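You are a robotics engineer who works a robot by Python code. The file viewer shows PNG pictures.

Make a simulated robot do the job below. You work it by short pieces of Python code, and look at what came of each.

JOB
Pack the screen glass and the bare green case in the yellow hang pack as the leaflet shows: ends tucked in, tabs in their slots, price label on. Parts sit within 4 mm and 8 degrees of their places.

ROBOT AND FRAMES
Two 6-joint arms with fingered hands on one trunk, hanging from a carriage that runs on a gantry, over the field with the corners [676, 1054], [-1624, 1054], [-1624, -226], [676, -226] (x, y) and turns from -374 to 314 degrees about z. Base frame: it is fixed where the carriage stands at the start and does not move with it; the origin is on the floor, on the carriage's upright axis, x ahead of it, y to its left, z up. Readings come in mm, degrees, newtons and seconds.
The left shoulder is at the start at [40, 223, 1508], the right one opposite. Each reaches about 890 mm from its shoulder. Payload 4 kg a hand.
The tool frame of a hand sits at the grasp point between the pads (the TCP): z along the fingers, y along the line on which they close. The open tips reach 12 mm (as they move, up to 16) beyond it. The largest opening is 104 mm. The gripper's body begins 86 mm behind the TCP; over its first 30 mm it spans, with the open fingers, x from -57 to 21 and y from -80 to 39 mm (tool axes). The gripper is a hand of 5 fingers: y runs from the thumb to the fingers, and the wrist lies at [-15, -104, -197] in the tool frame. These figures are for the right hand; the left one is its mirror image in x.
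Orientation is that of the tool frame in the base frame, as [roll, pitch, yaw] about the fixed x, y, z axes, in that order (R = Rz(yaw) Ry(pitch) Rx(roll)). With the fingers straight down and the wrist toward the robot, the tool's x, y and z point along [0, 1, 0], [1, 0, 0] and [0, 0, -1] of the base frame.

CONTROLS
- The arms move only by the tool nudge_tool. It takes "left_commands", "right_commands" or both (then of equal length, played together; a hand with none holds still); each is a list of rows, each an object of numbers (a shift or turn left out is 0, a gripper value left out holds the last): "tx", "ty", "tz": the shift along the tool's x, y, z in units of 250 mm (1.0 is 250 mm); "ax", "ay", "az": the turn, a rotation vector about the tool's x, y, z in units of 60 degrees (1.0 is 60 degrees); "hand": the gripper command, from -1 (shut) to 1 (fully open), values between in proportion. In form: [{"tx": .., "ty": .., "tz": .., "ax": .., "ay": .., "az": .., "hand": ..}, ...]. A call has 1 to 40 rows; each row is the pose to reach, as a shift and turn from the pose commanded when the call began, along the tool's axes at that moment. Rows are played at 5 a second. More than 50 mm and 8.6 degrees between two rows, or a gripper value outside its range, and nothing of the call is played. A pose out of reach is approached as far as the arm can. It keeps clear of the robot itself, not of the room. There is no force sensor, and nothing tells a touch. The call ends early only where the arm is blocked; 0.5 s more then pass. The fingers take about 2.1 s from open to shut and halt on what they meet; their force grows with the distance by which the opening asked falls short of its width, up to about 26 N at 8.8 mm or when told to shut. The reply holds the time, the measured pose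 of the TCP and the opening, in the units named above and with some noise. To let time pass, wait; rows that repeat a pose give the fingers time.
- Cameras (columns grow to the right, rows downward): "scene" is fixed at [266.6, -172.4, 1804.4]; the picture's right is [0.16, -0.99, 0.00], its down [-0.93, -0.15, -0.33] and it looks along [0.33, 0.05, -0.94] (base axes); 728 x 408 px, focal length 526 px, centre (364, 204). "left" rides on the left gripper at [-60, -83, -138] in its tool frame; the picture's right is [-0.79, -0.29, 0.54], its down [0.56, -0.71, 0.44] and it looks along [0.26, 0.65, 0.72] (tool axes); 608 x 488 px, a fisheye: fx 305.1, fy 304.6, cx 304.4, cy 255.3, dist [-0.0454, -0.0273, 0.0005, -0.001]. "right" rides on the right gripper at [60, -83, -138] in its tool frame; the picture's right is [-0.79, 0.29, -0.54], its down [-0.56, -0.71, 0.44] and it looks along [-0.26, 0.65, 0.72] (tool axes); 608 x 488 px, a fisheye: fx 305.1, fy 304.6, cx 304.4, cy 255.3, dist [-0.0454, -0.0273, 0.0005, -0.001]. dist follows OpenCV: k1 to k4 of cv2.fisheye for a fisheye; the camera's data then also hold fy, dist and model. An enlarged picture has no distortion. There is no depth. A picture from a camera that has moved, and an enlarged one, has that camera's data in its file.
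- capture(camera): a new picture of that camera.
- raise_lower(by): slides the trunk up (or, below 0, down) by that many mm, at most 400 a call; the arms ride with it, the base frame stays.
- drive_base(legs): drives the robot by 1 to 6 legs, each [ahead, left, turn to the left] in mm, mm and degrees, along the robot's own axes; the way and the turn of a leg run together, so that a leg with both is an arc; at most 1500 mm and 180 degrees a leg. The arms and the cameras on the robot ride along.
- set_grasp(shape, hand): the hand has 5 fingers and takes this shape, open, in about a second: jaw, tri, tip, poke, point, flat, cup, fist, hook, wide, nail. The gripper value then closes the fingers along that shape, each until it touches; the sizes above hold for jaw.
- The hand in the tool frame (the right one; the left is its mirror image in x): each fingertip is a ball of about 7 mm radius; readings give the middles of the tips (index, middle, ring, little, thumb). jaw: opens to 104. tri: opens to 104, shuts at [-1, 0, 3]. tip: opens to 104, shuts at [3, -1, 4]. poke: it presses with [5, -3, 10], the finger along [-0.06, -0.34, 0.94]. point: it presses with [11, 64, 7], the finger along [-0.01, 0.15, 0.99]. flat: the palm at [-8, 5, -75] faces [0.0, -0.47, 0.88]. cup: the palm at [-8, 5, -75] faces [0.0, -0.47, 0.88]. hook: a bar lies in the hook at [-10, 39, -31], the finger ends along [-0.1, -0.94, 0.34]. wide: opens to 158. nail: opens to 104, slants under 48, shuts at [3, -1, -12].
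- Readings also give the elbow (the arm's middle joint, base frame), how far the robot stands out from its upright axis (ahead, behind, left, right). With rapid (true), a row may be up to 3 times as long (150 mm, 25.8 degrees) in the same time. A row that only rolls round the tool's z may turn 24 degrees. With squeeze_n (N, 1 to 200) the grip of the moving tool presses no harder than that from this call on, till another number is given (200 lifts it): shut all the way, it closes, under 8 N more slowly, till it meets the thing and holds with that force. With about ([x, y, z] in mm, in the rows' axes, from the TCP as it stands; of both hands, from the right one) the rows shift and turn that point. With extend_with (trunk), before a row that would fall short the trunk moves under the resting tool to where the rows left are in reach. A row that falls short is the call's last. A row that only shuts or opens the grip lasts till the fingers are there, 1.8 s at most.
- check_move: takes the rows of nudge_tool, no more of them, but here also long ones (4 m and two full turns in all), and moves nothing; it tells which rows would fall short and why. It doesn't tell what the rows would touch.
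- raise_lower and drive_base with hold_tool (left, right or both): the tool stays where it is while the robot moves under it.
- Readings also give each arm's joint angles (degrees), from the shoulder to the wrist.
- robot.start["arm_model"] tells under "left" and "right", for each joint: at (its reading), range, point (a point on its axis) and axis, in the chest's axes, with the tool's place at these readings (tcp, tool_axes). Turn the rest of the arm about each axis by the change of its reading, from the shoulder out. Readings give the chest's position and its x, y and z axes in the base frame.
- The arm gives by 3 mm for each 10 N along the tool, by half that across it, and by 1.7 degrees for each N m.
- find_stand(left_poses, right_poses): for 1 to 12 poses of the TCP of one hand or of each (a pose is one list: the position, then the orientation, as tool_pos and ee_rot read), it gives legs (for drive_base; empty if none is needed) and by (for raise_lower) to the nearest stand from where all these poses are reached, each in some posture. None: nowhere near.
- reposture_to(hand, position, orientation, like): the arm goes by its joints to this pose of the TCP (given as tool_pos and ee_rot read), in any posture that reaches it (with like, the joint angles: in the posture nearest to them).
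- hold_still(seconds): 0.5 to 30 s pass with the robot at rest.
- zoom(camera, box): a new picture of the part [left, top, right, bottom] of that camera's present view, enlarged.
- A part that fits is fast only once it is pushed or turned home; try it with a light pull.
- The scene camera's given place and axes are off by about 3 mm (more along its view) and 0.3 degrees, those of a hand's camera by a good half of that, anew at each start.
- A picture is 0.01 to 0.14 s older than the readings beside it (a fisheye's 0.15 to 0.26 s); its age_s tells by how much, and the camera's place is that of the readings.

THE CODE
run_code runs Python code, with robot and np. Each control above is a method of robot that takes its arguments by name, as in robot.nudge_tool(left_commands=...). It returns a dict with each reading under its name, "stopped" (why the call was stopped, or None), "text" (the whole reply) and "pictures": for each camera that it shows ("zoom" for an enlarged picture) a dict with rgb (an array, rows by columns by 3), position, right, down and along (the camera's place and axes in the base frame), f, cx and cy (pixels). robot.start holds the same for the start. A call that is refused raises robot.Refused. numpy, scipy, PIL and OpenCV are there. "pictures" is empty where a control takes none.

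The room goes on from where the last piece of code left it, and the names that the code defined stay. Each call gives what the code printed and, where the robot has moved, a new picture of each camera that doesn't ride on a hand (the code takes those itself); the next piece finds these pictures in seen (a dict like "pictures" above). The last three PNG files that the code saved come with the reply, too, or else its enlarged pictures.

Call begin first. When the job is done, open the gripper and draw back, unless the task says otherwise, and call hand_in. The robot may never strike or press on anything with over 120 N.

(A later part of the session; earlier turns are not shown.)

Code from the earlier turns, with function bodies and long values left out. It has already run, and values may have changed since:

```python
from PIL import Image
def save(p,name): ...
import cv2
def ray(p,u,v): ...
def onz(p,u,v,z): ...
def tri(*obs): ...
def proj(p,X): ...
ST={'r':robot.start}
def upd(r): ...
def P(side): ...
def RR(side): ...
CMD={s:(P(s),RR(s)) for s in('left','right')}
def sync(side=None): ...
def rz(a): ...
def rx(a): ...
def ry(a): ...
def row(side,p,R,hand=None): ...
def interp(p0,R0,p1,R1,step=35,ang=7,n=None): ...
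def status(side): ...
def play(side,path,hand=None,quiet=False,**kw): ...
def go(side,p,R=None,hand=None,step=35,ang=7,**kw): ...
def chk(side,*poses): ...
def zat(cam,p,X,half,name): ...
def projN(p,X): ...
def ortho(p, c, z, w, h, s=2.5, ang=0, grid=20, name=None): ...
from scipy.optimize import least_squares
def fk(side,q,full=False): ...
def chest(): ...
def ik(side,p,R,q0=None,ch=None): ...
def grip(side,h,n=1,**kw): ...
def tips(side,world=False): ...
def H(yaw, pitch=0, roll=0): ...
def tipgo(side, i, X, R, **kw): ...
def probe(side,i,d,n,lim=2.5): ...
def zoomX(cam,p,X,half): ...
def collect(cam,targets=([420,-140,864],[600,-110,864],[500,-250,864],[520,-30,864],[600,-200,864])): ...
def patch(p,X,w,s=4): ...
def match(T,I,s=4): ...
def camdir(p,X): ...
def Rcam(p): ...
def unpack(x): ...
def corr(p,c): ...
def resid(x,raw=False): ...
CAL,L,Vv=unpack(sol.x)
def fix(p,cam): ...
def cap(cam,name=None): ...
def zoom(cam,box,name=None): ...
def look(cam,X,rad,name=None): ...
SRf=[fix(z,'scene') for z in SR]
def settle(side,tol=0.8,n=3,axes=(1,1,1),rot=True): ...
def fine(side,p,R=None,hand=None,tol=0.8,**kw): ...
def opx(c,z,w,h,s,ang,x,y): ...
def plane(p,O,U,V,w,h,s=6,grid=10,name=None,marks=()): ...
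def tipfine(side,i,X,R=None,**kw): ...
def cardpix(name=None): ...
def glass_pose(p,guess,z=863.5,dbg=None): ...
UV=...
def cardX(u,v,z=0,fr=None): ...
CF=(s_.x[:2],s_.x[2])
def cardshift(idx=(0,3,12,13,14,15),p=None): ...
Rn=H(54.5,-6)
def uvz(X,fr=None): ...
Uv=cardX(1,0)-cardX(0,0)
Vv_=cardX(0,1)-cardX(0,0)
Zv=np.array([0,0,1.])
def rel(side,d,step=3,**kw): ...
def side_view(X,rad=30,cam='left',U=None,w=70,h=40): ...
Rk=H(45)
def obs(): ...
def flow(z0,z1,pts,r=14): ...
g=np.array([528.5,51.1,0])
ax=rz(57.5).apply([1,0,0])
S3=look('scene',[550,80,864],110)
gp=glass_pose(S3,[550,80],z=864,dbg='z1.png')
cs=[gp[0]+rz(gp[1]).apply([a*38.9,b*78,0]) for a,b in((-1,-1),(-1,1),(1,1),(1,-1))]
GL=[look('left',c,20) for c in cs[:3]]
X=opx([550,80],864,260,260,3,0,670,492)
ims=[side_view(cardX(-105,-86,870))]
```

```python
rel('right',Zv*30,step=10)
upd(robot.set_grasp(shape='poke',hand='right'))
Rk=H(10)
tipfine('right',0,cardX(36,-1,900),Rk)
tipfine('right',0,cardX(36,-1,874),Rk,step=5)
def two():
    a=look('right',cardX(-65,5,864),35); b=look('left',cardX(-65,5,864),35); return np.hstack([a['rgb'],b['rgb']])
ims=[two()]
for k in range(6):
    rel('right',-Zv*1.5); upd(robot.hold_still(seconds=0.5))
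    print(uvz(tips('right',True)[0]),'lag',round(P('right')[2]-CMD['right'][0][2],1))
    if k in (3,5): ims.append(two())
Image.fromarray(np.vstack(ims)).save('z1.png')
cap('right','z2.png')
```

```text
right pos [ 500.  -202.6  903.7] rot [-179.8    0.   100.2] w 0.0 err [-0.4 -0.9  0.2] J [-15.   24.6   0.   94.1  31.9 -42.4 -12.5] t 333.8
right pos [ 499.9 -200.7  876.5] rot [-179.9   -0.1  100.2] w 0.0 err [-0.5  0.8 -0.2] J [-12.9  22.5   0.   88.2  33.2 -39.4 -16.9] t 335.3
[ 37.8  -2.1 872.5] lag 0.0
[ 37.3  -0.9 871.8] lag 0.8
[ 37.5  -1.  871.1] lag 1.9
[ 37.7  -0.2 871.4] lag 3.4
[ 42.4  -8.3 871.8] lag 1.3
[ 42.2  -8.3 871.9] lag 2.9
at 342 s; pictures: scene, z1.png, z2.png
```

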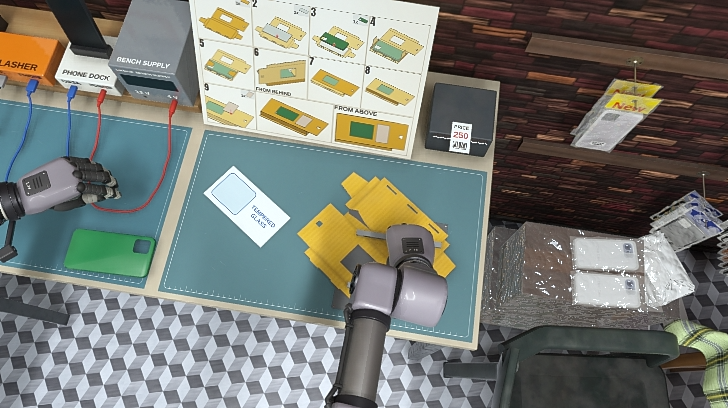

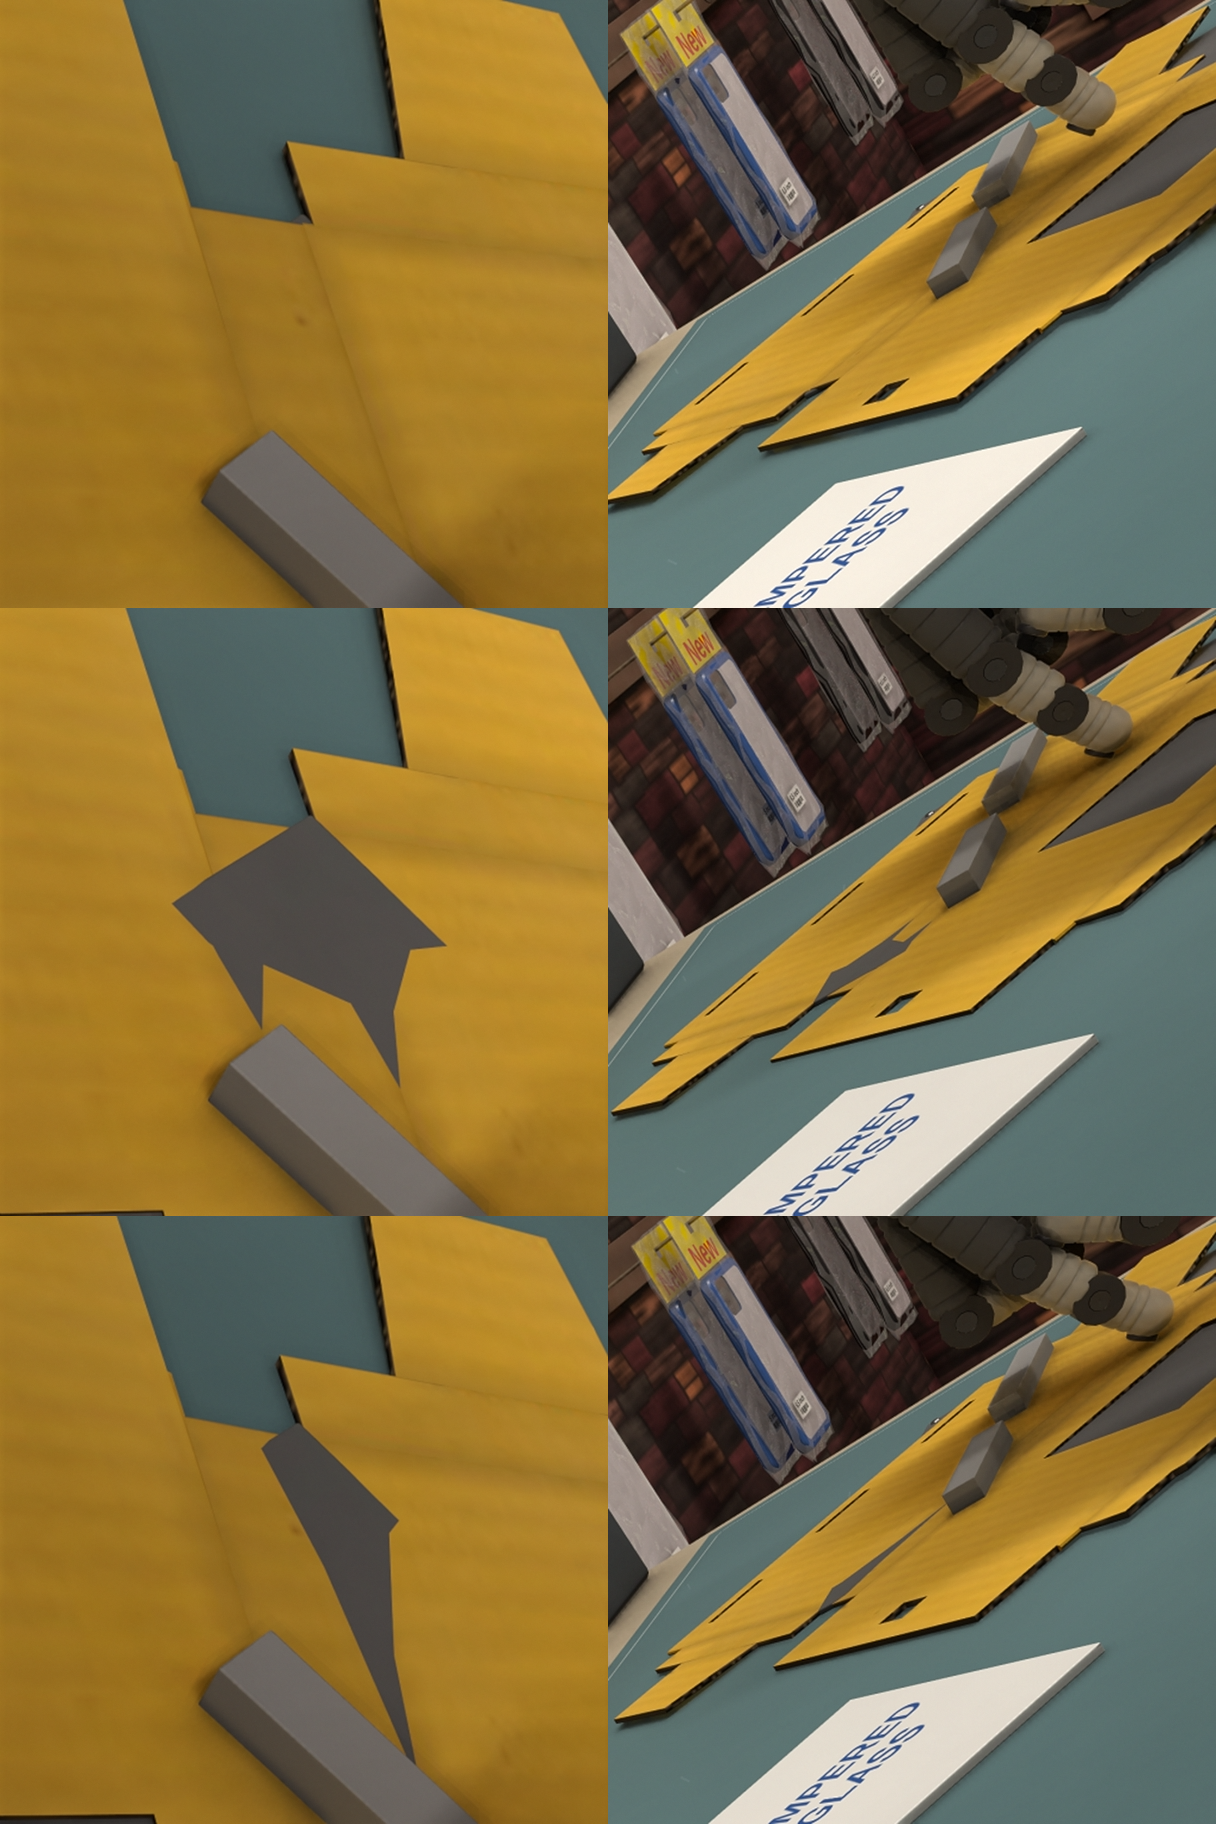

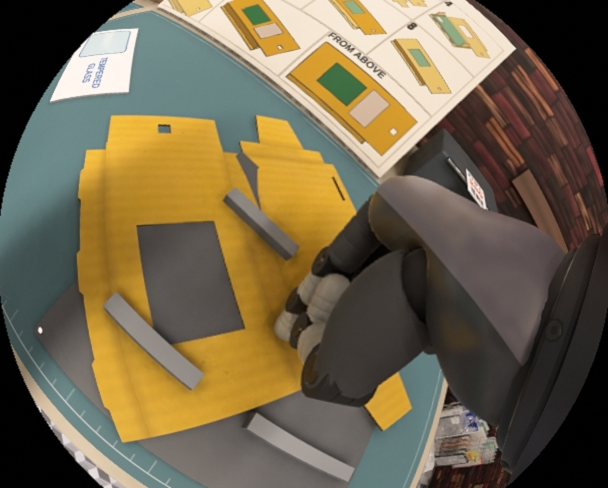

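```python
import time
rel('right',Zv*30,step=6); go('right',[500,-120,960],H(20),quiet=True)
ims=[]
for shp in ('fist','hook','point'):
    upd(robot.set_grasp(shape=shp,hand='right')); upd(robot.hold_still(seconds=0.8)); Rt=RR('right')
    z=look('left',P('right')+[0,0,40],110)
    ims.append(plane(z,P('right')+Rt.apply([10,0,-40]),-Rt.apply([0,1,0]),-Rt.apply([0,0,1]),180,130,3.3)); print(shp,tips('right').tolist())
Image.fromarray(np.hstack(ims)).save('z1.png')
```

```text
fist [[7.2, -5.8, -57.7], [-9.3, -6.4, -57.3], [-25.0, -10.7, -62.0], [-42.4, -11.4, -67.1], [19.2, 18.8, -19.0]]
hook [[9.8, 32.2, -15.7], [-10.3, 37.0, -10.8], [-29.7, 31.4, -15.3], [-47.4, 20.2, -30.8], [48.5, 48.5, -40.6]]
point [[10.9, 63.6, 0.2], [-9.4, -7.0, -56.6], [-25.9, -10.1, -63.0], [-41.7, -11.0, -66.7], [17.6, 30.7, -27.1]]
at 352 s; pictures: scene, z1.png
```

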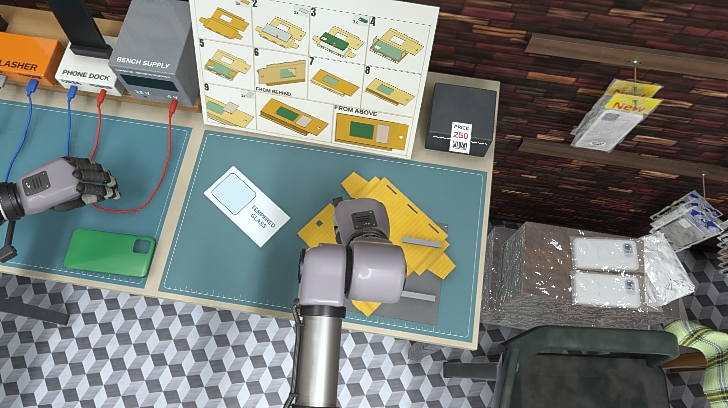

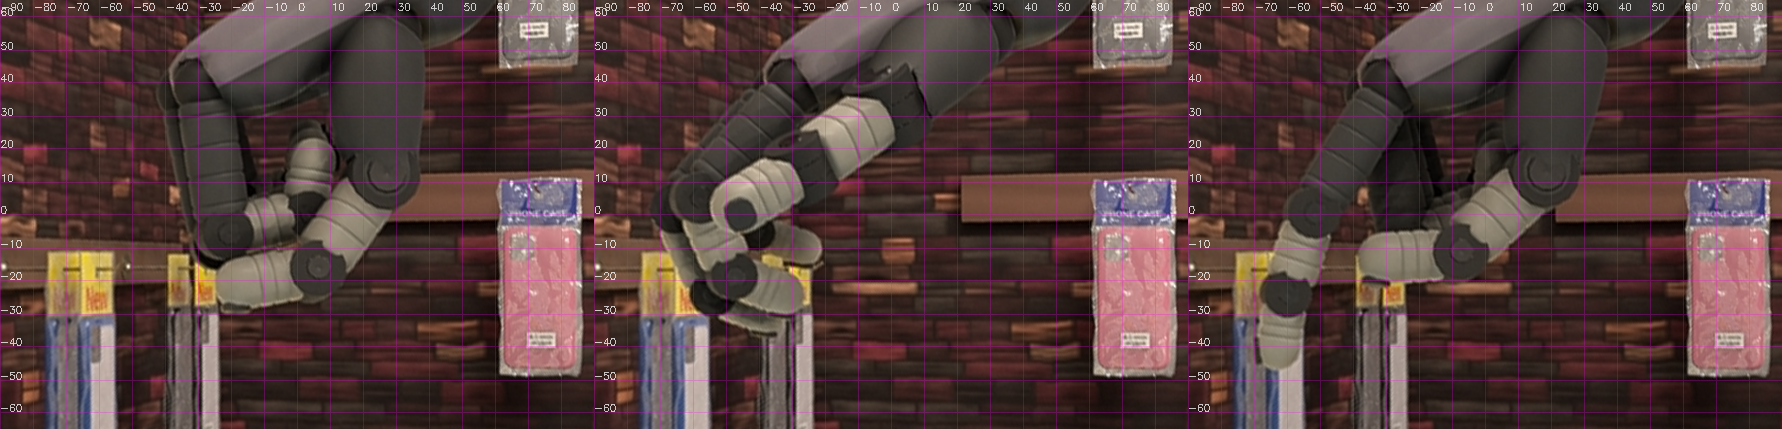

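```python
upd(robot.set_grasp(shape='nail',hand='right'))
go('right',[600,-100,920],Rn,hand=-0.15,quiet=True); grip('right',-0.15,3)
tipfine('right',0,cardX(-149,50,885),Rn)
tipfine('right',0,cardX(-149,50,871),Rn,step=4)
ims=[side_view(cardX(-120,50,880),w=80,h=50,rad=35)]
tipfine('right',0,cardX(-149,50,867.3),Rn,step=2)
for k in range(3):
    rel('right',Uv*2.9); print(uvz(tips('right',True)[0]),uvz(P('right'))-uvz(CMD['right'][0]))
p0=CMD['right'][0].copy()
path=[(p0+Uv*35.5*(1-np.cos(a))+Zv*35.5*np.sin(a),Rn) for a in np.radians(np.arange(4,41,4))]
play('right',path); upd(robot.hold_still(seconds=0.5)); print(uvz(tips('right',True)[0]))
ims.append(side_view(cardX(-120,50,880),w=80,h=50,rad=35))
Image.fromarray(np.vstack(ims)).save('z1.png')
```

```text
right pos [ 638.4 -104.1  876.2] rot [-173.7   -0.1  144.4] w 41.8 err [-0.3  0.4  0.3] J [ 24.9  10.4   0.   51.5  39.5 -64.3 -71.2] t 356.7
right pos [ 639.3 -105.2  861.9] rot [-173.8    0.   144.4] w 41.8 err [ 0.6 -0.7 -0. ] J [ 27.5  10.2   0.   44.8  40.6 -61.2 -74.4] t 358.8
right pos [ 638.3 -105.2  858.4] rot [-173.9   -0.1  144.4] w 41.7 err [-0.4 -0.7  0.2] J [ 28.2  10.1   0.   42.6  41.  -60.2 -75.6] t 359.9
[-147.2   50.   866.7] [-1.7  0.2 -0. ]
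[-144.8   50.8  867.9] [-0.9  1.2  0.9]
[-141.7   49.1  867.2] [-0.7 -0.5  0.2]
right pos [ 629.5 -116.6  880.9] rot [-174.    -0.2  144.3] w 43.5 err [ 0.7  1.7 -0.2] J [ 22.8  12.1   0.   55.4  41.1 -65.9 -70.6] t 363.7
[-133.6   49.7  890.3]
at 364 s; pictures: scene, z1.png
```

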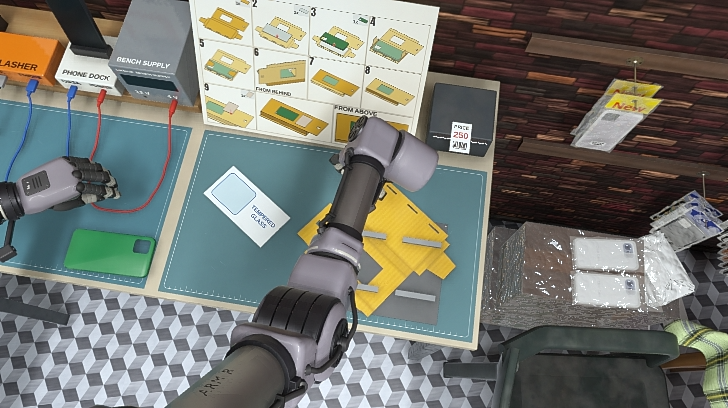

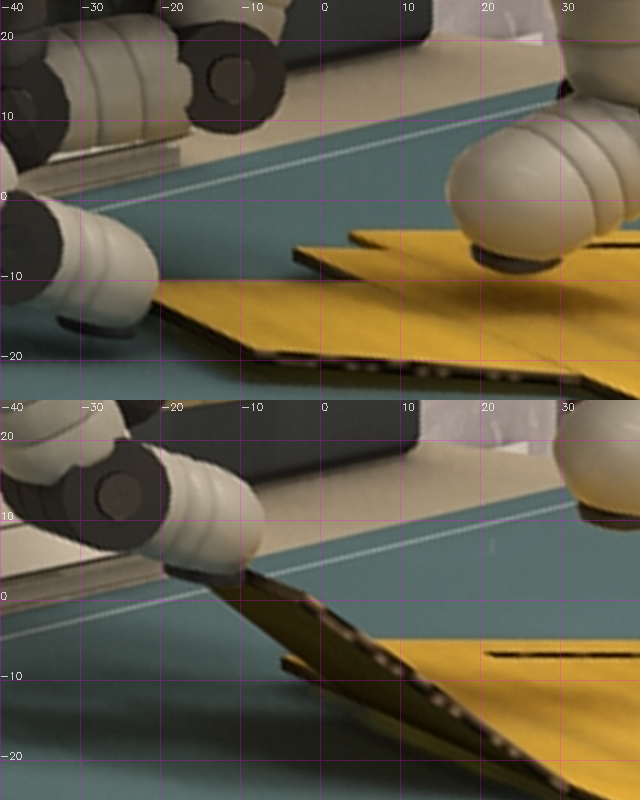

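```python
rel('right',-Uv*14-Zv*3,step=4); upd(robot.hold_still(seconds=1.0))
ims=[side_view(cardX(-120,33,880),w=80,h=50,rad=35)]
upd(robot.hold_still(seconds=4.0))
ims.append(side_view(cardX(-120,33,880),w=80,h=50,rad=35))
Image.fromarray(np.vstack(ims)).save('z1.png')
```

```text
at 371 s; pictures: scene, z1.png
```

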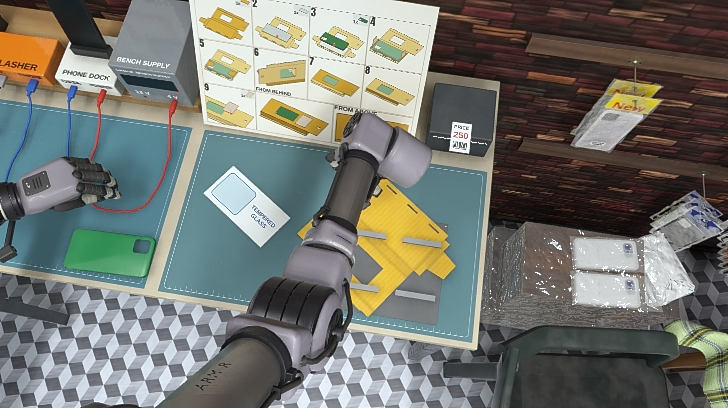

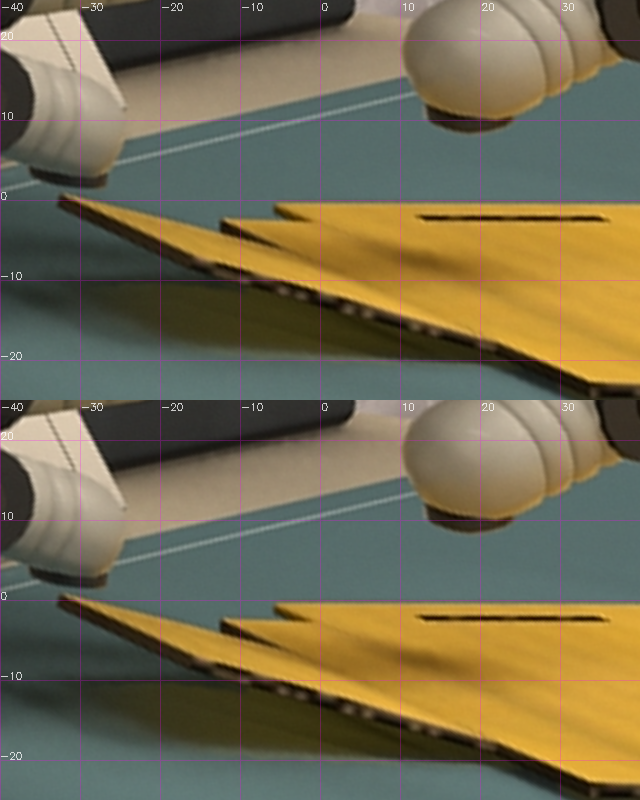

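```python
def tippath(side,i,pts,R=None,step=4,**kw):
    if R is None: R=CMD[side][1]
    off=tips(side)[i]; path=[]; p0,R0=CMD[side]
    for q in pts:
        X,Rq=(q if isinstance(q,tuple) else (q,R))
        p1=np.array(X,float)-Rq.apply(off); path+=interp(p0,R0,p1,Rq,step,5); p0,R0=p1,Rq
    return play(side,path,**kw)
tippath('right',0,[cardX(-147,50,880),cardX(-146,50,868.3),cardX(-135,50,868.3),cardX(-126,50,872),cardX(-116,50,880),cardX(-107,50,886),cardX(-98,50,888)],quiet=True)
upd(robot.hold_still(seconds=0.5)); print(uvz(tips('right',True)[0]))
ims=[side_view(cardX(-100,33,880),w=80,h=50,rad=35)]
tippath('right',0,[cardX(-125,50,888)],quiet=True); upd(robot.hold_still(seconds=0.5))
ims.append(side_view(cardX(-100,33,880),w=80,h=50,rad=35))
Image.fromarray(np.vstack(ims)).save('z1.png')
```

```text
[-98.8  48.1 885. ]
at 378 s; pictures: scene, z1.png
```

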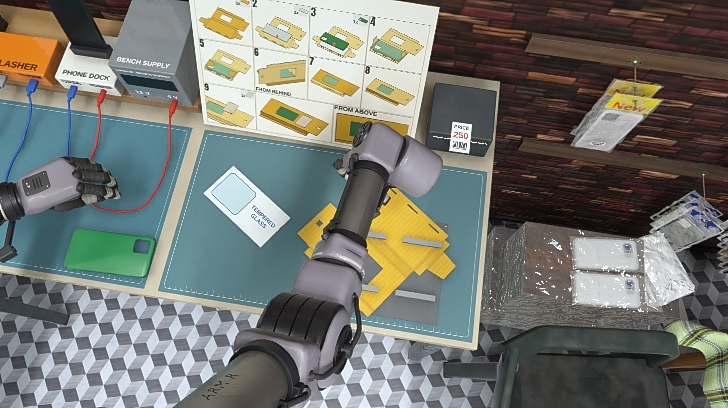

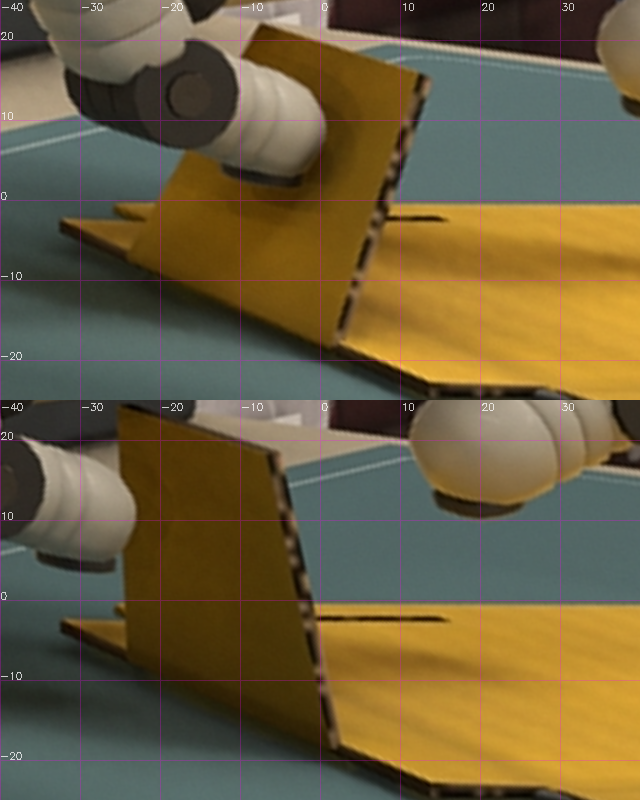

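```python
rel('right',Zv*40,step=10); go('right',[540,-60,970],H(20),quiet=True)
upd(robot.set_grasp(shape='hook',hand='right'))
ims=[]
for h in (0,-1):
    grip('right',h,4); upd(robot.hold_still(seconds=0.8)); Rt=RR('right')
    z=look('left',P('right')+[0,0,40],110)
    ims.append(plane(z,P('right')+Rt.apply([10,0,-40]),-Rt.apply([0,1,0]),-Rt.apply([0,0,1]),180,130,4.5)); print(h,tips('right').tolist())
Image.fromarray(np.hstack(ims)).save('z1.png')
```

```text
0 [[6.5, 11.8, -32.6], [-9.8, 13.1, -28.2], [-27.4, 8.6, -33.0], [-45.5, 4.2, -46.2], [49.7, 48.7, -41.2]]
-1 [[7.2, 1.7, -60.1], [-10.0, 0.6, -58.6], [-27.0, 0.5, -61.3], [-43.5, -2.1, -63.4], [39.2, 52.5, -42.7]]
at 389 s; pictures: scene, z1.png
```

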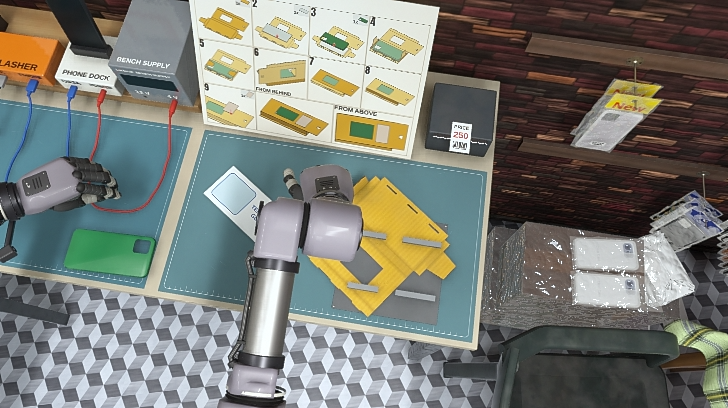

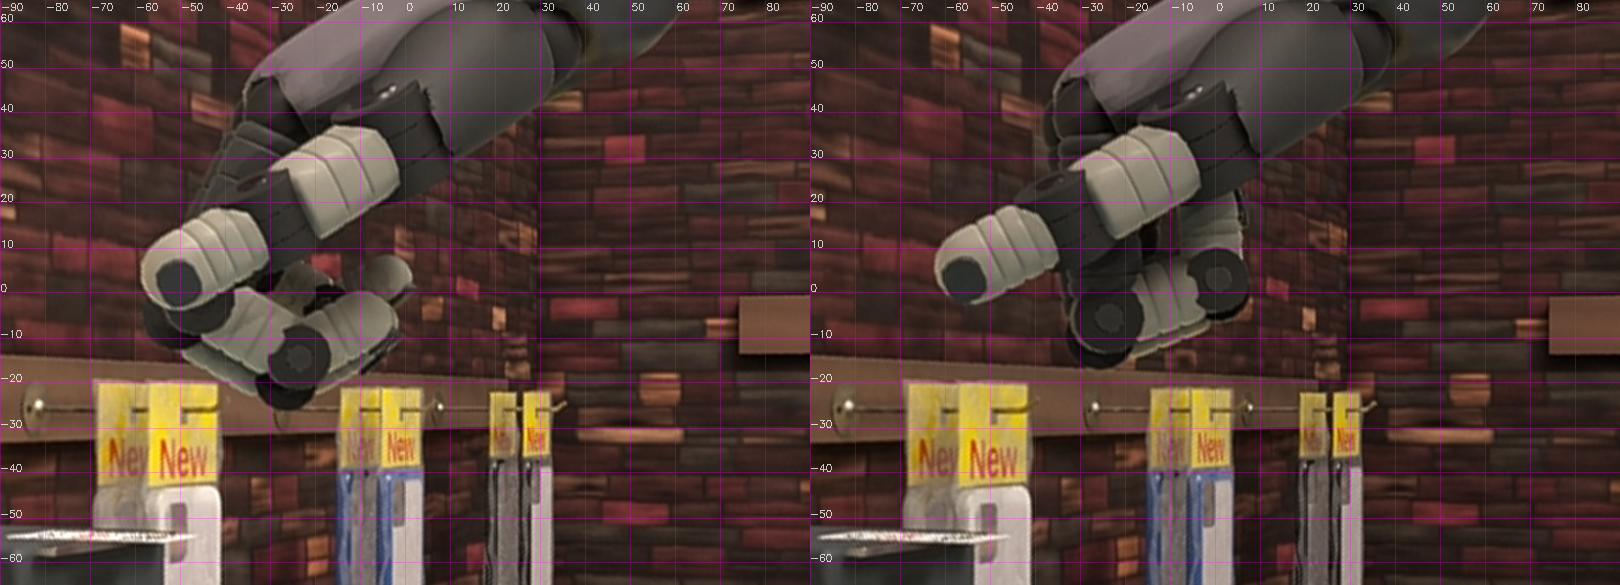

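```python
Rf=H(-35.5,0)
Xf=cardX(-100.5,-18,845); print(ik('right',Xf,Rf))
go('right',Xf+[0,0,90],Rf,quiet=True)
fine('right',Xf+[0,0,25],step=10); fine('right',Xf,step=4)
upd(robot.hold_still(seconds=0.5))
look('right',cardX(-100,20,880),55,'z1.png'); look('left',cardX(-100,10,880),55,'z2.png')
cardshift()
```

```text
(array([  0.5,  -5.8,   0. ,  65. , -41.3, -40.5,  60.2]), 1.0313023830018716e-11)
right pos [565.3 -75.  869.9] rot [-179.8    0.    54.7] w 0.2 err [ 0.   0.3 -0.1] J [ -1.2  -6.3   0.   72.4 -37.6 -44.9  54.3] t 393.1
right pos [565.4 -76.4 845.3] rot [-179.8    0.    54.7] w 0.2 err [ 0.1 -1.1  0.3] J [  0.3  -5.6   0.   65.4 -40.5 -40.6  59.3] t 396.4
[(3, [-0.06, 0.33]), (12, [-0.07, -0.13]), (13, [0.04, -0.01]), (14, [0.04, 0.13])]
at 397 s; pictures: scene, z1.png, z2.png
```

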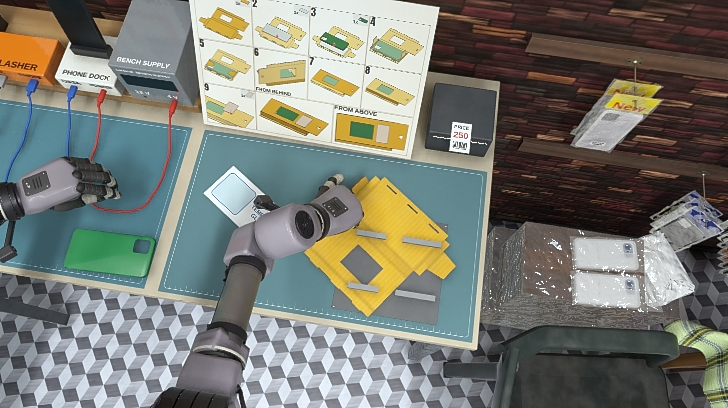

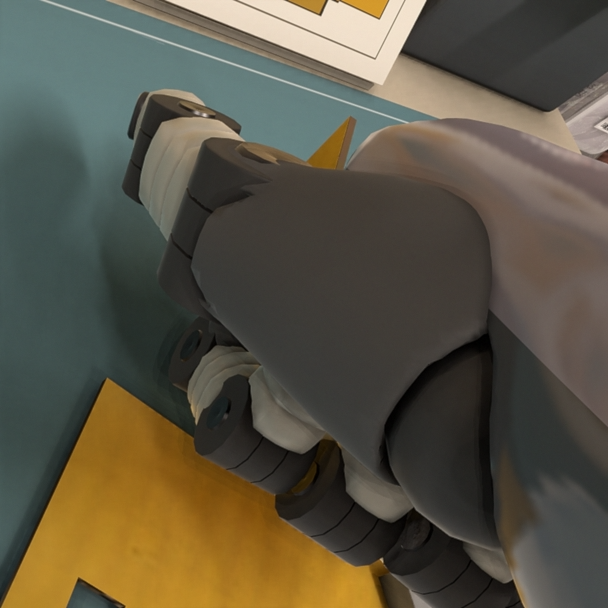

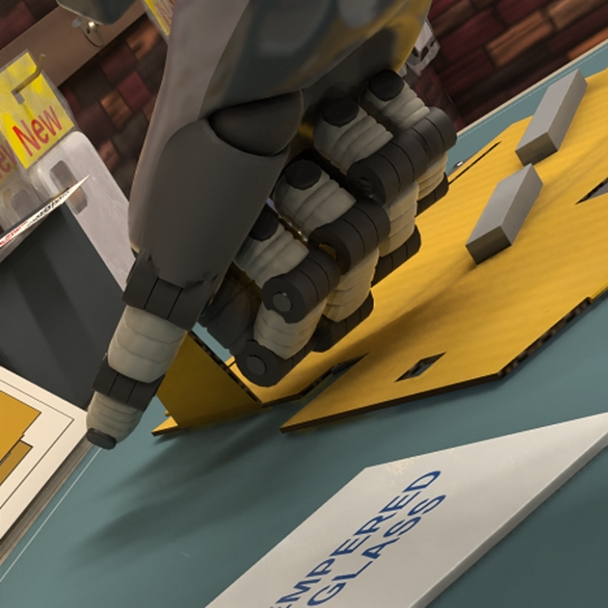

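```python
def card_now(idx=(0,1,3,12,13,14,15,5,10,11)):
    p=look('scene',[520,-200,864],150); A_=[];B_=[]
    for i in idx:
        G=cardX(*UV[i],864.0)
        # reference patch, turned to the card's present heading
        T=None
        for z in SRf:
            T=patchr(z,L[i],16,CF0[1])
            if T is not None: break
        I=patchr(p,G,40,CF[1])
        if I is None or T is None: continue
        d,sc=match(T,I)
        if sc>0.88: A_.append(uvz(L[i],CF0)[:2]);B_.append((G+rz(CF[1]).apply(d))[:2])
    if len(A_)<2: print('few',len(A_)); return None
    s_=least_squares(lambda x:np.array([cardX(u,v,0,(x[:2],x[2]))[:2]-b for (u,v),b in zip(A_,B_)]).ravel(),[*CF[0],CF[1]],loss='soft_l1',f_scale=0.3)
    return (s_.x[:2],s_.x[2]),len(A_),np.abs(s_.fun).max()
def patchr(p,X,w,a,s=4):
    n=int(w*s); g=(np.arange(n)-(n-1)/2)/s
    uu,vv=np.meshgrid(g,g); XX=np.array(X)+uu[...,None]*rz(a).apply([1,0,0])+vv[...,None]*rz(a).apply([0,1,0])
    m=projN(p,XX).astype(np.float32); Hh,W=p['rgb'].shape[:2]
    if not((m[...,0].min()>=0)&(m[...,1].min()>=0)&(m[...,0].max()<W-1)&(m[...,1].max()<Hh-1)): return None
    return cv2.GaussianBlur(cv2.remap(p['rgb'],m[...,0],m[...,1],cv2.INTER_LINEAR).astype(np.float32),(0,0),1.2)
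CF0=(CF[0].copy(),CF[1])
def show_card():
    c=card_now()
    if c: return f"card d=({c[0][0][0]-CF0[0][0]:.2f},{c[0][0][1]-CF0[0][1]:.2f}) rot={c[0][1]-CF0[1]:.2f} n={c[1]} res={c[2]:.1f}"
print(show_card())
for k in range(14):
    ok=rel('right',Vv_*2)
    e=uvz(P('right'))-uvz(CMD['right'][0]); er=(RR('right')*CMD['right'][1].inv()).as_rotvec(degrees=True)
    print(k,uvz(P('right')),'lag',e,'rot',er,tips('right')[0],tips('right')[1],show_card())
    if e[1]<-7 or not ok: break
look('left',cardX(-100,10,880),55,'z2.png')
```

```text
card d=(0.21,0.31) rot=-0.15 n=8 res=0.1
0 [-101.5  -15.2  846. ] lag [-1.   0.8  1. ] rot [0.1 0.2 0.2] [  6.6  -1.4 -65. ] [ -9.4  -3.  -67.8] card d=(0.21,0.31) rot=-0.15 n=8 res=0.1
1 [-100.7  -14.4  844.4] lag [-0.2 -0.4 -0.6] rot [0.1 0.2 0.2] [  6.6  -1.4 -65. ] [ -9.4  -3.  -67.8] card d=(0.21,0.31) rot=-0.16 n=8 res=0.1
2 [-100.2  -10.7  845.6] lag [0.3 1.3 0.6] rot [0.1 0.2 0.2] [  6.6  -1.4 -65. ] [ -9.4  -3.  -67.8] card d=(0.21,0.31) rot=-0.16 n=8 res=0.1
3 [-99.7  -8.6 845.4] lag [0.8 1.4 0.4] rot [0.1 0.2 0.2] [  6.6  -1.4 -65. ] [ -9.4  -3.  -67.8] card d=(0.21,0.31) rot=-0.15 n=8 res=0.1
4 [-99.9  -6.8 844.6] lag [ 0.6  1.2 -0.4] rot [0.1 0.2 0.2] [  6.6  -1.4 -65. ] [ -9.4  -3.  -67.8] card d=(0.21,0.31) rot=-0.16 n=8 res=0.1
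5 [-101.6   -5.4  844.2] lag [-1.1  0.6 -0.8] rot [0.1 0.2 0.2] [  6.6  -1.4 -65. ] [ -9.4  -3.  -67.8] card d=(0.21,0.31) rot=-0.15 n=8 res=0.1
6 [-100.4   -4.1  844.2] lag [ 0.1 -0.1 -0.8] rot [0.1 0.2 0.2] [  6.6  -1.4 -65. ] [ -9.4  -3.  -67.8] card d=(0.21,0.31) rot=-0.16 n=8 res=0.1
7 [-100.9   -1.1  844.1] lag [-0.4  0.9 -0.9] rot [0.1 0.2 0.2] [  6.6  -1.4 -65. ] [ -9.4  -3.  -67.8] card d=(0.21,0.31) rot=-0.16 n=8 res=0.1
8 [-101.3    0.4  843.9] lag [-0.8  0.4 -1.1] rot [0.1 0.2 0.2] [  6.6  -1.4 -65. ] [ -9.4  -3.  -67.8] card d=(0.21,0.31) rot=-0.16 n=8 res=0.1
9 [-102.     3.1  845.2] lag [-1.5  1.1  0.2] rot [0.1 0.2 0.2] [  6.6  -1.4 -65. ] [ -9.4  -3.  -67.8] card d=(0.21,0.31) rot=-0.16 n=8 res=0.1
10 [-100.7    4.   846.7] lag [-0.2 -0.   1.7] rot [0.1 0.2 0.2] [  6.6  -1.4 -65. ] [ -9.4  -3.  -67.8] card d=(0.21,0.31) rot=-0.16 n=8 res=0.2
11 [-101.2    6.2  843.8] lag [-0.7  0.2 -1.2] rot [0.1 0.2 0.2] [  6.6  -1.4 -65. ] [ -9.4  -3.  -67.8] card d=(0.21,0.31) rot=-0.16 n=8 res=0.1
12 [-100.1    7.4  843.3] lag [ 0.4 -0.6 -1.7] rot [0.1 0.2 0.2] [  6.6  -1.4 -65. ] [ -9.4  -3.  -67.8] card d=(0.22,0.31) rot=-0.16 n=8 res=0.1
13 [-100.3    9.4  845. ] lag [ 0.2 -0.6  0. ] rot [0.1 0.2 0.2] [  6.6  -1.4 -65. ] [ -9.4  -3.  -67.8] card d=(0.22,0.31) rot=-0.16 n=8 res=0.2
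at 404 s; pictures: scene, z2.png
```

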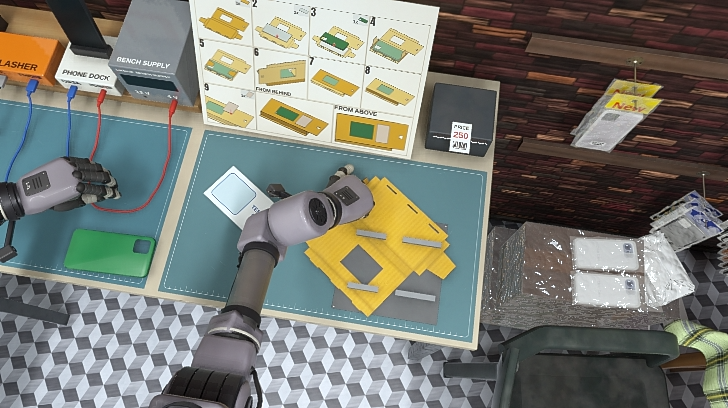

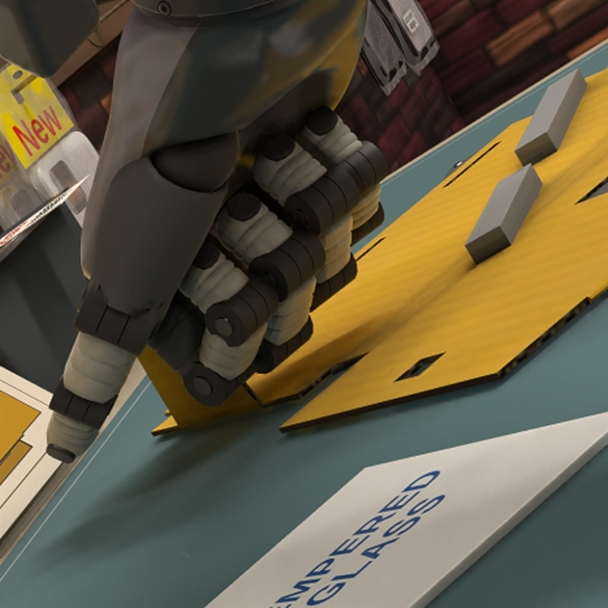

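```python
rel('right',-Vv_*28,step=5)
fine('right',cardX(-111.5,-16,844.5),step=3)
upd(robot.hold_still(seconds=0.5))
z=look('left',cardX(-100,20,880),40,'z1.png')
Image.fromarray(plane(z,cardX(-100,28,880),Uv,Zv,80,50,8)).save('z2.png')
def push(n,d,lim):
    u=d/np.linalg.norm(d)
    for k in range(n):
        ok=rel('right',d,step=10)
        e=P('right')-CMD['right'][0]; er=(RR('right')*CMD['right'][1].inv()).as_rotvec(degrees=True)
        print(k,uvz(P('right')),'lag',round(e@u,1),round(e[2],1),'rot',er,tips('right')[1],show_card())
        if e@u<-lim or not ok: break
push(12,Vv_*2,6)
look('left',cardX(-100,10,880),55,'z3.png')
```

```text
right pos [574.  -67.6 845.8] rot [-179.8    0.    54.7] w 0.2 err [ 0.7 -0.1  1.3] J [  2.   -6.3   0.   63.2 -41.9 -40.4  60.4] t 408.6
0 [-111.9  -12.4  844.9] lag 1.6 0.4 rot [0.1 0.2 0.2] [ -9.4  -3.  -67.8] card d=(0.23,0.30) rot=-0.17 n=8 res=0.1
1 [-112.6  -10.7  845.3] lag 1.3 0.8 rot [0.1 0.2 0.2] [ -9.4  -3.  -67.8] card d=(0.23,0.30) rot=-0.17 n=8 res=0.1
2 [-112.3   -9.7  845.7] lag 0.3 1.2 rot [0.1 0.2 0.2] [ -9.4  -3.  -67.8] card d=(0.23,0.30) rot=-0.17 n=8 res=0.1
3 [-112.    -7.3  845.4] lag 0.7 0.9 rot [0.1 0.2 0.2] [ -9.4  -3.  -67.8] card d=(0.23,0.30) rot=-0.17 n=8 res=0.1
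4 [-110.3   -5.8  844. ] lag 0.2 -0.5 rot [0.1 0.2 0.2] [ -9.4  -3.  -67.8] card d=(0.23,0.30) rot=-0.17 n=8 res=0.1
5 [-110.8   -4.2  843.2] lag -0.2 -1.3 rot [0.1 0.2 0.2] [ -9.4  -3.  -67.8] card d=(0.22,0.30) rot=-0.17 n=8 res=0.1
6 [-112.3   -1.3  844.5] lag 0.7 0.0 rot [0.1 0.2 0.2] [ -9.4  -3.  -67.8] card d=(0.22,0.30) rot=-0.17 n=8 res=0.1
7 [-110.4   -0.3  844.2] lag -0.3 -0.3 rot [0.1 0.2 0.2] [ -9.4  -3.  -67.8] card d=(0.23,0.30) rot=-0.17 n=8 res=0.1
8 [-111.     2.2  844.3] lag 0.2 -0.2 rot [0.1 0.2 0.2] [ -9.4  -3.  -67.8] card d=(0.23,0.30) rot=-0.17 n=8 res=0.1
9 [-112.5    4.4  845.2] lag 0.4 0.7 rot [0.1 0.2 0.2] [ -9.4  -3.  -67.8] card d=(0.23,0.30) rot=-0.17 n=8 res=0.1
10 [-112.2    5.8  846.3] lag -0.2 1.8 rot [0.1 0.2 0.2] [ -9.4  -3.  -67.8] card d=(0.23,0.30) rot=-0.17 n=8 res=0.1
11 [-112.5    7.   844.9] lag -1.0 0.4 rot [0.1 0.2 0.2] [ -9.4  -3.  -67.8] card d=(0.23,0.30) rot=-0.17 n=8 res=0.2
at 415 s; pictures: scene, z1.png, z2.png, z3.png
```

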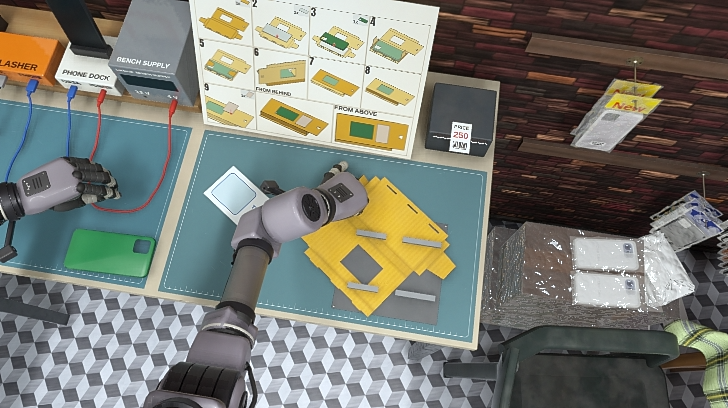

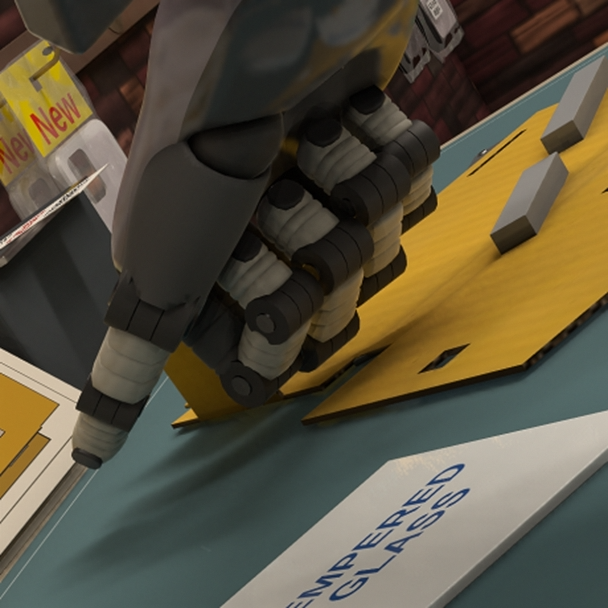

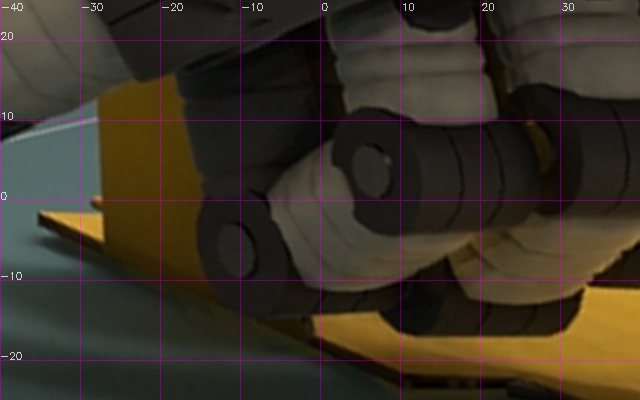

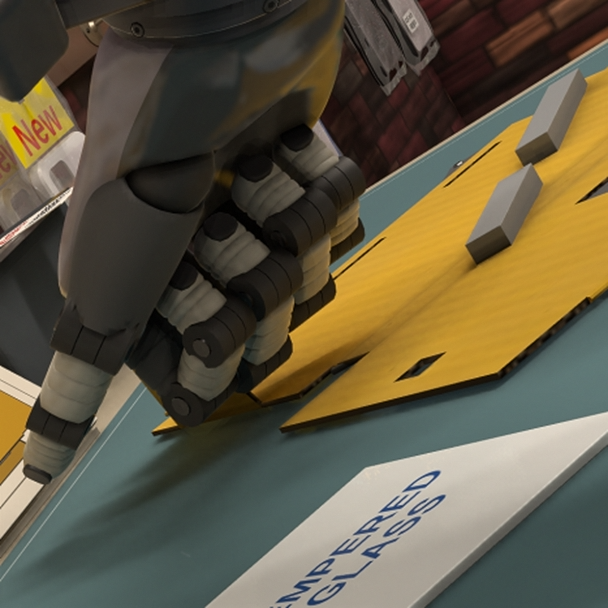

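```python
push(8,Vv_*2,7)
look('left',cardX(-100,10,880),55,'z3.png')
```

```text
0 [-111.4    9.4  845.3] lag -0.6 0.8 rot [0.1 0.2 0.2] [ -9.4  -3.  -67.8] card d=(0.23,0.30) rot=-0.17 n=8 res=0.2
1 [-111.1   13.   845.1] lag 1.0 0.6 rot [0.1 0.1 0.2] [-10.4  -3.5 -69.4] card d=(0.23,0.29) rot=-0.17 n=8 res=0.2
2 [-110.9   13.1  844.9] lag -0.9 0.4 rot [-0.1 -0.1  0.3] [-10.6  -2.7 -68.1] card d=(0.24,0.30) rot=-0.18 n=8 res=0.1
3 [-111.6   13.7  844.7] lag -2.3 0.2 rot [-0.1 -0.   0.3] [ -9.9  -2.8 -68.9] card d=(0.24,0.29) rot=-0.18 n=8 res=0.1
4 [-110.3   13.   844.2] lag -5.0 -0.3 rot [-0.1 -0.   0.3] [ -9.9  -2.6 -70.1] card d=(0.24,0.29) rot=-0.18 n=8 res=0.2
5 [-110.3   13.6  843.9] lag -6.4 -0.6 rot [-0.2 -0.1  0.3] [ -9.9  -2.6 -70.1] card d=(0.24,0.27) rot=-0.19 n=8 res=0.2
6 [-110.1   14.6  844.8] lag -7.4 0.3 rot [-0.2 -0.1  0.2] [ -9.9  -2.7 -70.3] card d=(0.24,0.27) rot=-0.19 n=8 res=0.1
at 419 s; pictures: scene, z3.png
```

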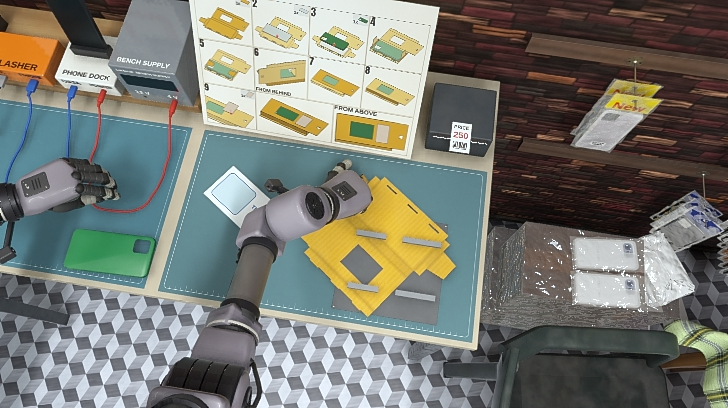

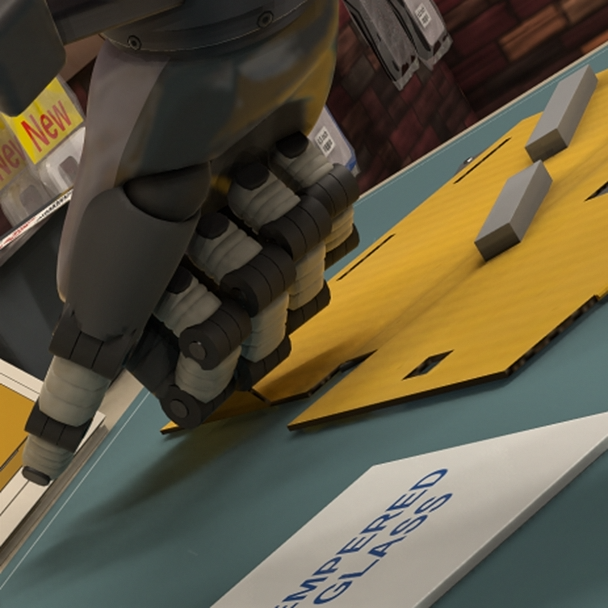

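```python
np.set_printoptions(precision=2)
r=ST['r']; print(r['chest position'],r['chest axes'],r['robot x, y, heading'])
qm=np.array(r['right_joint angles']); qc,_=ik('right',*CMD['right']); qp,_=ik('right',P('right'),RR('right')); print(qm,qc-qp)
for k in range(3):
    upd(robot.hold_still(seconds=5)); print(uvz(P('right')),show_card(),ST['r']['chest position'])
rel('right',-Vv_*12,step=3); upd(robot.hold_still(seconds=1)); r=ST['r']
print(uvz(P('right')),uvz(CMD['right'][0]),show_card(),r['chest position'],r['chest axes'],r['robot x, y, heading'])
np.set_printoptions(precision=1)
```

```text
[112.9, 197.6, 1506.6] [[1.0, 0.0005, -0.0013], [-0.0005, 1.0, 0.0008], [0.0013, -0.0008, 1.0]] [117.3, 199.9, -0.2]
[  6.4  -3.9   0.   57.7 -40.7 -38.9  61.3] [ 1.37  0.41  0.   -1.64  0.56  0.17  0.14]
[-109.59   14.86  844.3 ] card d=(0.30,0.25) rot=-0.23 n=8 res=0.1 [113.0, 197.6, 1506.6]
[-109.66   16.16  843.  ] card d=(0.34,0.23) rot=-0.25 n=8 res=0.2 [113.0, 197.5, 1506.6]
[-109.58   16.22  843.  ] card d=(0.37,0.22) rot=-0.28 n=8 res=0.2 [113.0, 197.5, 1506.6]
[-112.69   10.43  844.9 ] [-111.5   10.   844.5] card d=(0.39,0.21) rot=-0.29 n=8 res=0.2 [113.2, 196.4, 1505.7] [[1.0, 0.0005, 0.0], [-0.0005, 1.0, 0.0], [0.0, 0.0, 1.0]] [117.4, 199.8, -0.2]
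at 437 s; pictures: scene, 882_zoom.png, 885_zoom.png, 889_zoom.png
```

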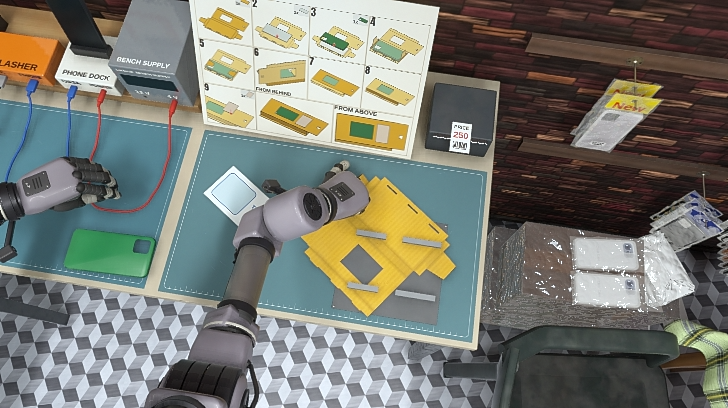

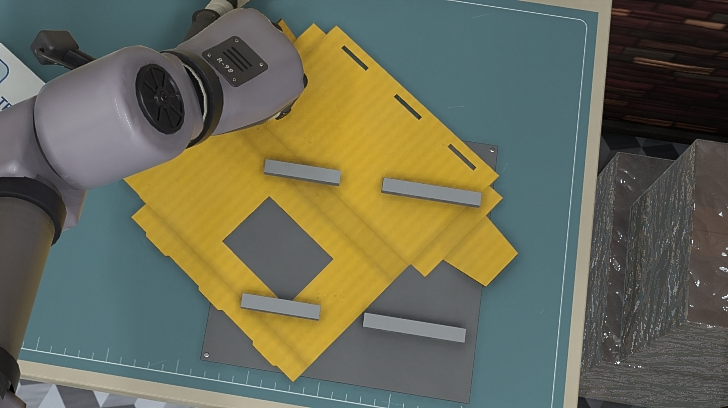

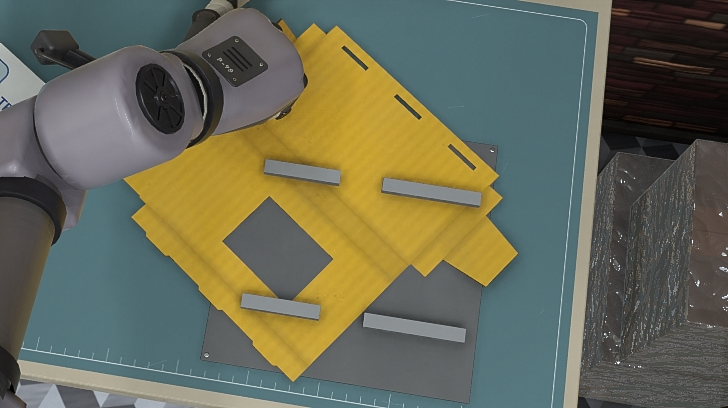

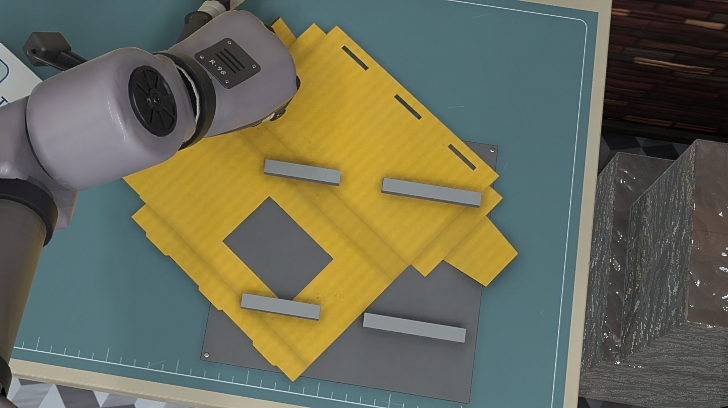

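```python
t0=time.time()
rel('right',Vv_*10,step=3)
prev=card_now()[0]; tp=ST['r']['t']
for k in range(8):
    ok=rel('right',Vv_*1.5); upd(robot.hold_still(seconds=2))
    e=P('right')-CMD['right'][0]; c=card_now()[0]; t=ST['r']['t']
    print(k,uvz(P('right')),'lag',round(e@Vv_,1),'rate',round((c[1]-prev[1])/(t-tp),4),'rot',round(c[1]-CF0[1],2),tips('right')[1],ST['r']['chest axes'][2]); prev=c;tp=t
    if e@Vv_<-12 or not ok: break
look('left',cardX(-100,10,880),55,'z3.png')
print(time.time()-t0)
```

```text
0 [-109.5   15.1  842.5] lag -6.4 rate -0.0107 rot -0.33 [ -9.6  -2.1 -70.2] [0.0013, -0.0007, 1.0]
1 [-109.7   15.2  842.5] lag -7.8 rate -0.0045 rot -0.34 [ -9.6  -2.1 -70.2] [0.0014, -0.0007, 1.0]
2 [-110.2   17.1  843.5] lag -7.4 rate -0.0077 rot -0.36 [ -9.8  -3.5 -71.2] [0.0018, -0.001, 1.0]
3 [-109.9   17.3  843. ] lag -8.7 rate -0.0074 rot -0.37 [ -9.8  -3.5 -71.2] [0.002, -0.0011, 1.0]
4 [-109.7   17.5  841.8] lag -10.0 rate -0.0034 rot -0.38 [-10.8  -4.2 -72.1] [0.0021, -0.0012, 1.0]
5 [-108.8   17.4  842.8] lag -11.6 rate -0.0016 rot -0.39 [-10.8  -4.2 -72.1] [0.0024, -0.0012, 1.0]
6 [-108.7   18.9  842.1] lag -11.6 rate -0.003 rot -0.39 [-10.8  -4.2 -72.1] [0.0026, -0.0014, 1.0]
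7 [-108.8   19.1  842. ] lag -12.9 rate -0.0054 rot -0.41 [-10.8  -4.2 -72.1] [0.0029, -0.0015, 1.0]
64.71321249008179
at 457 s; pictures: scene, z3.png
```

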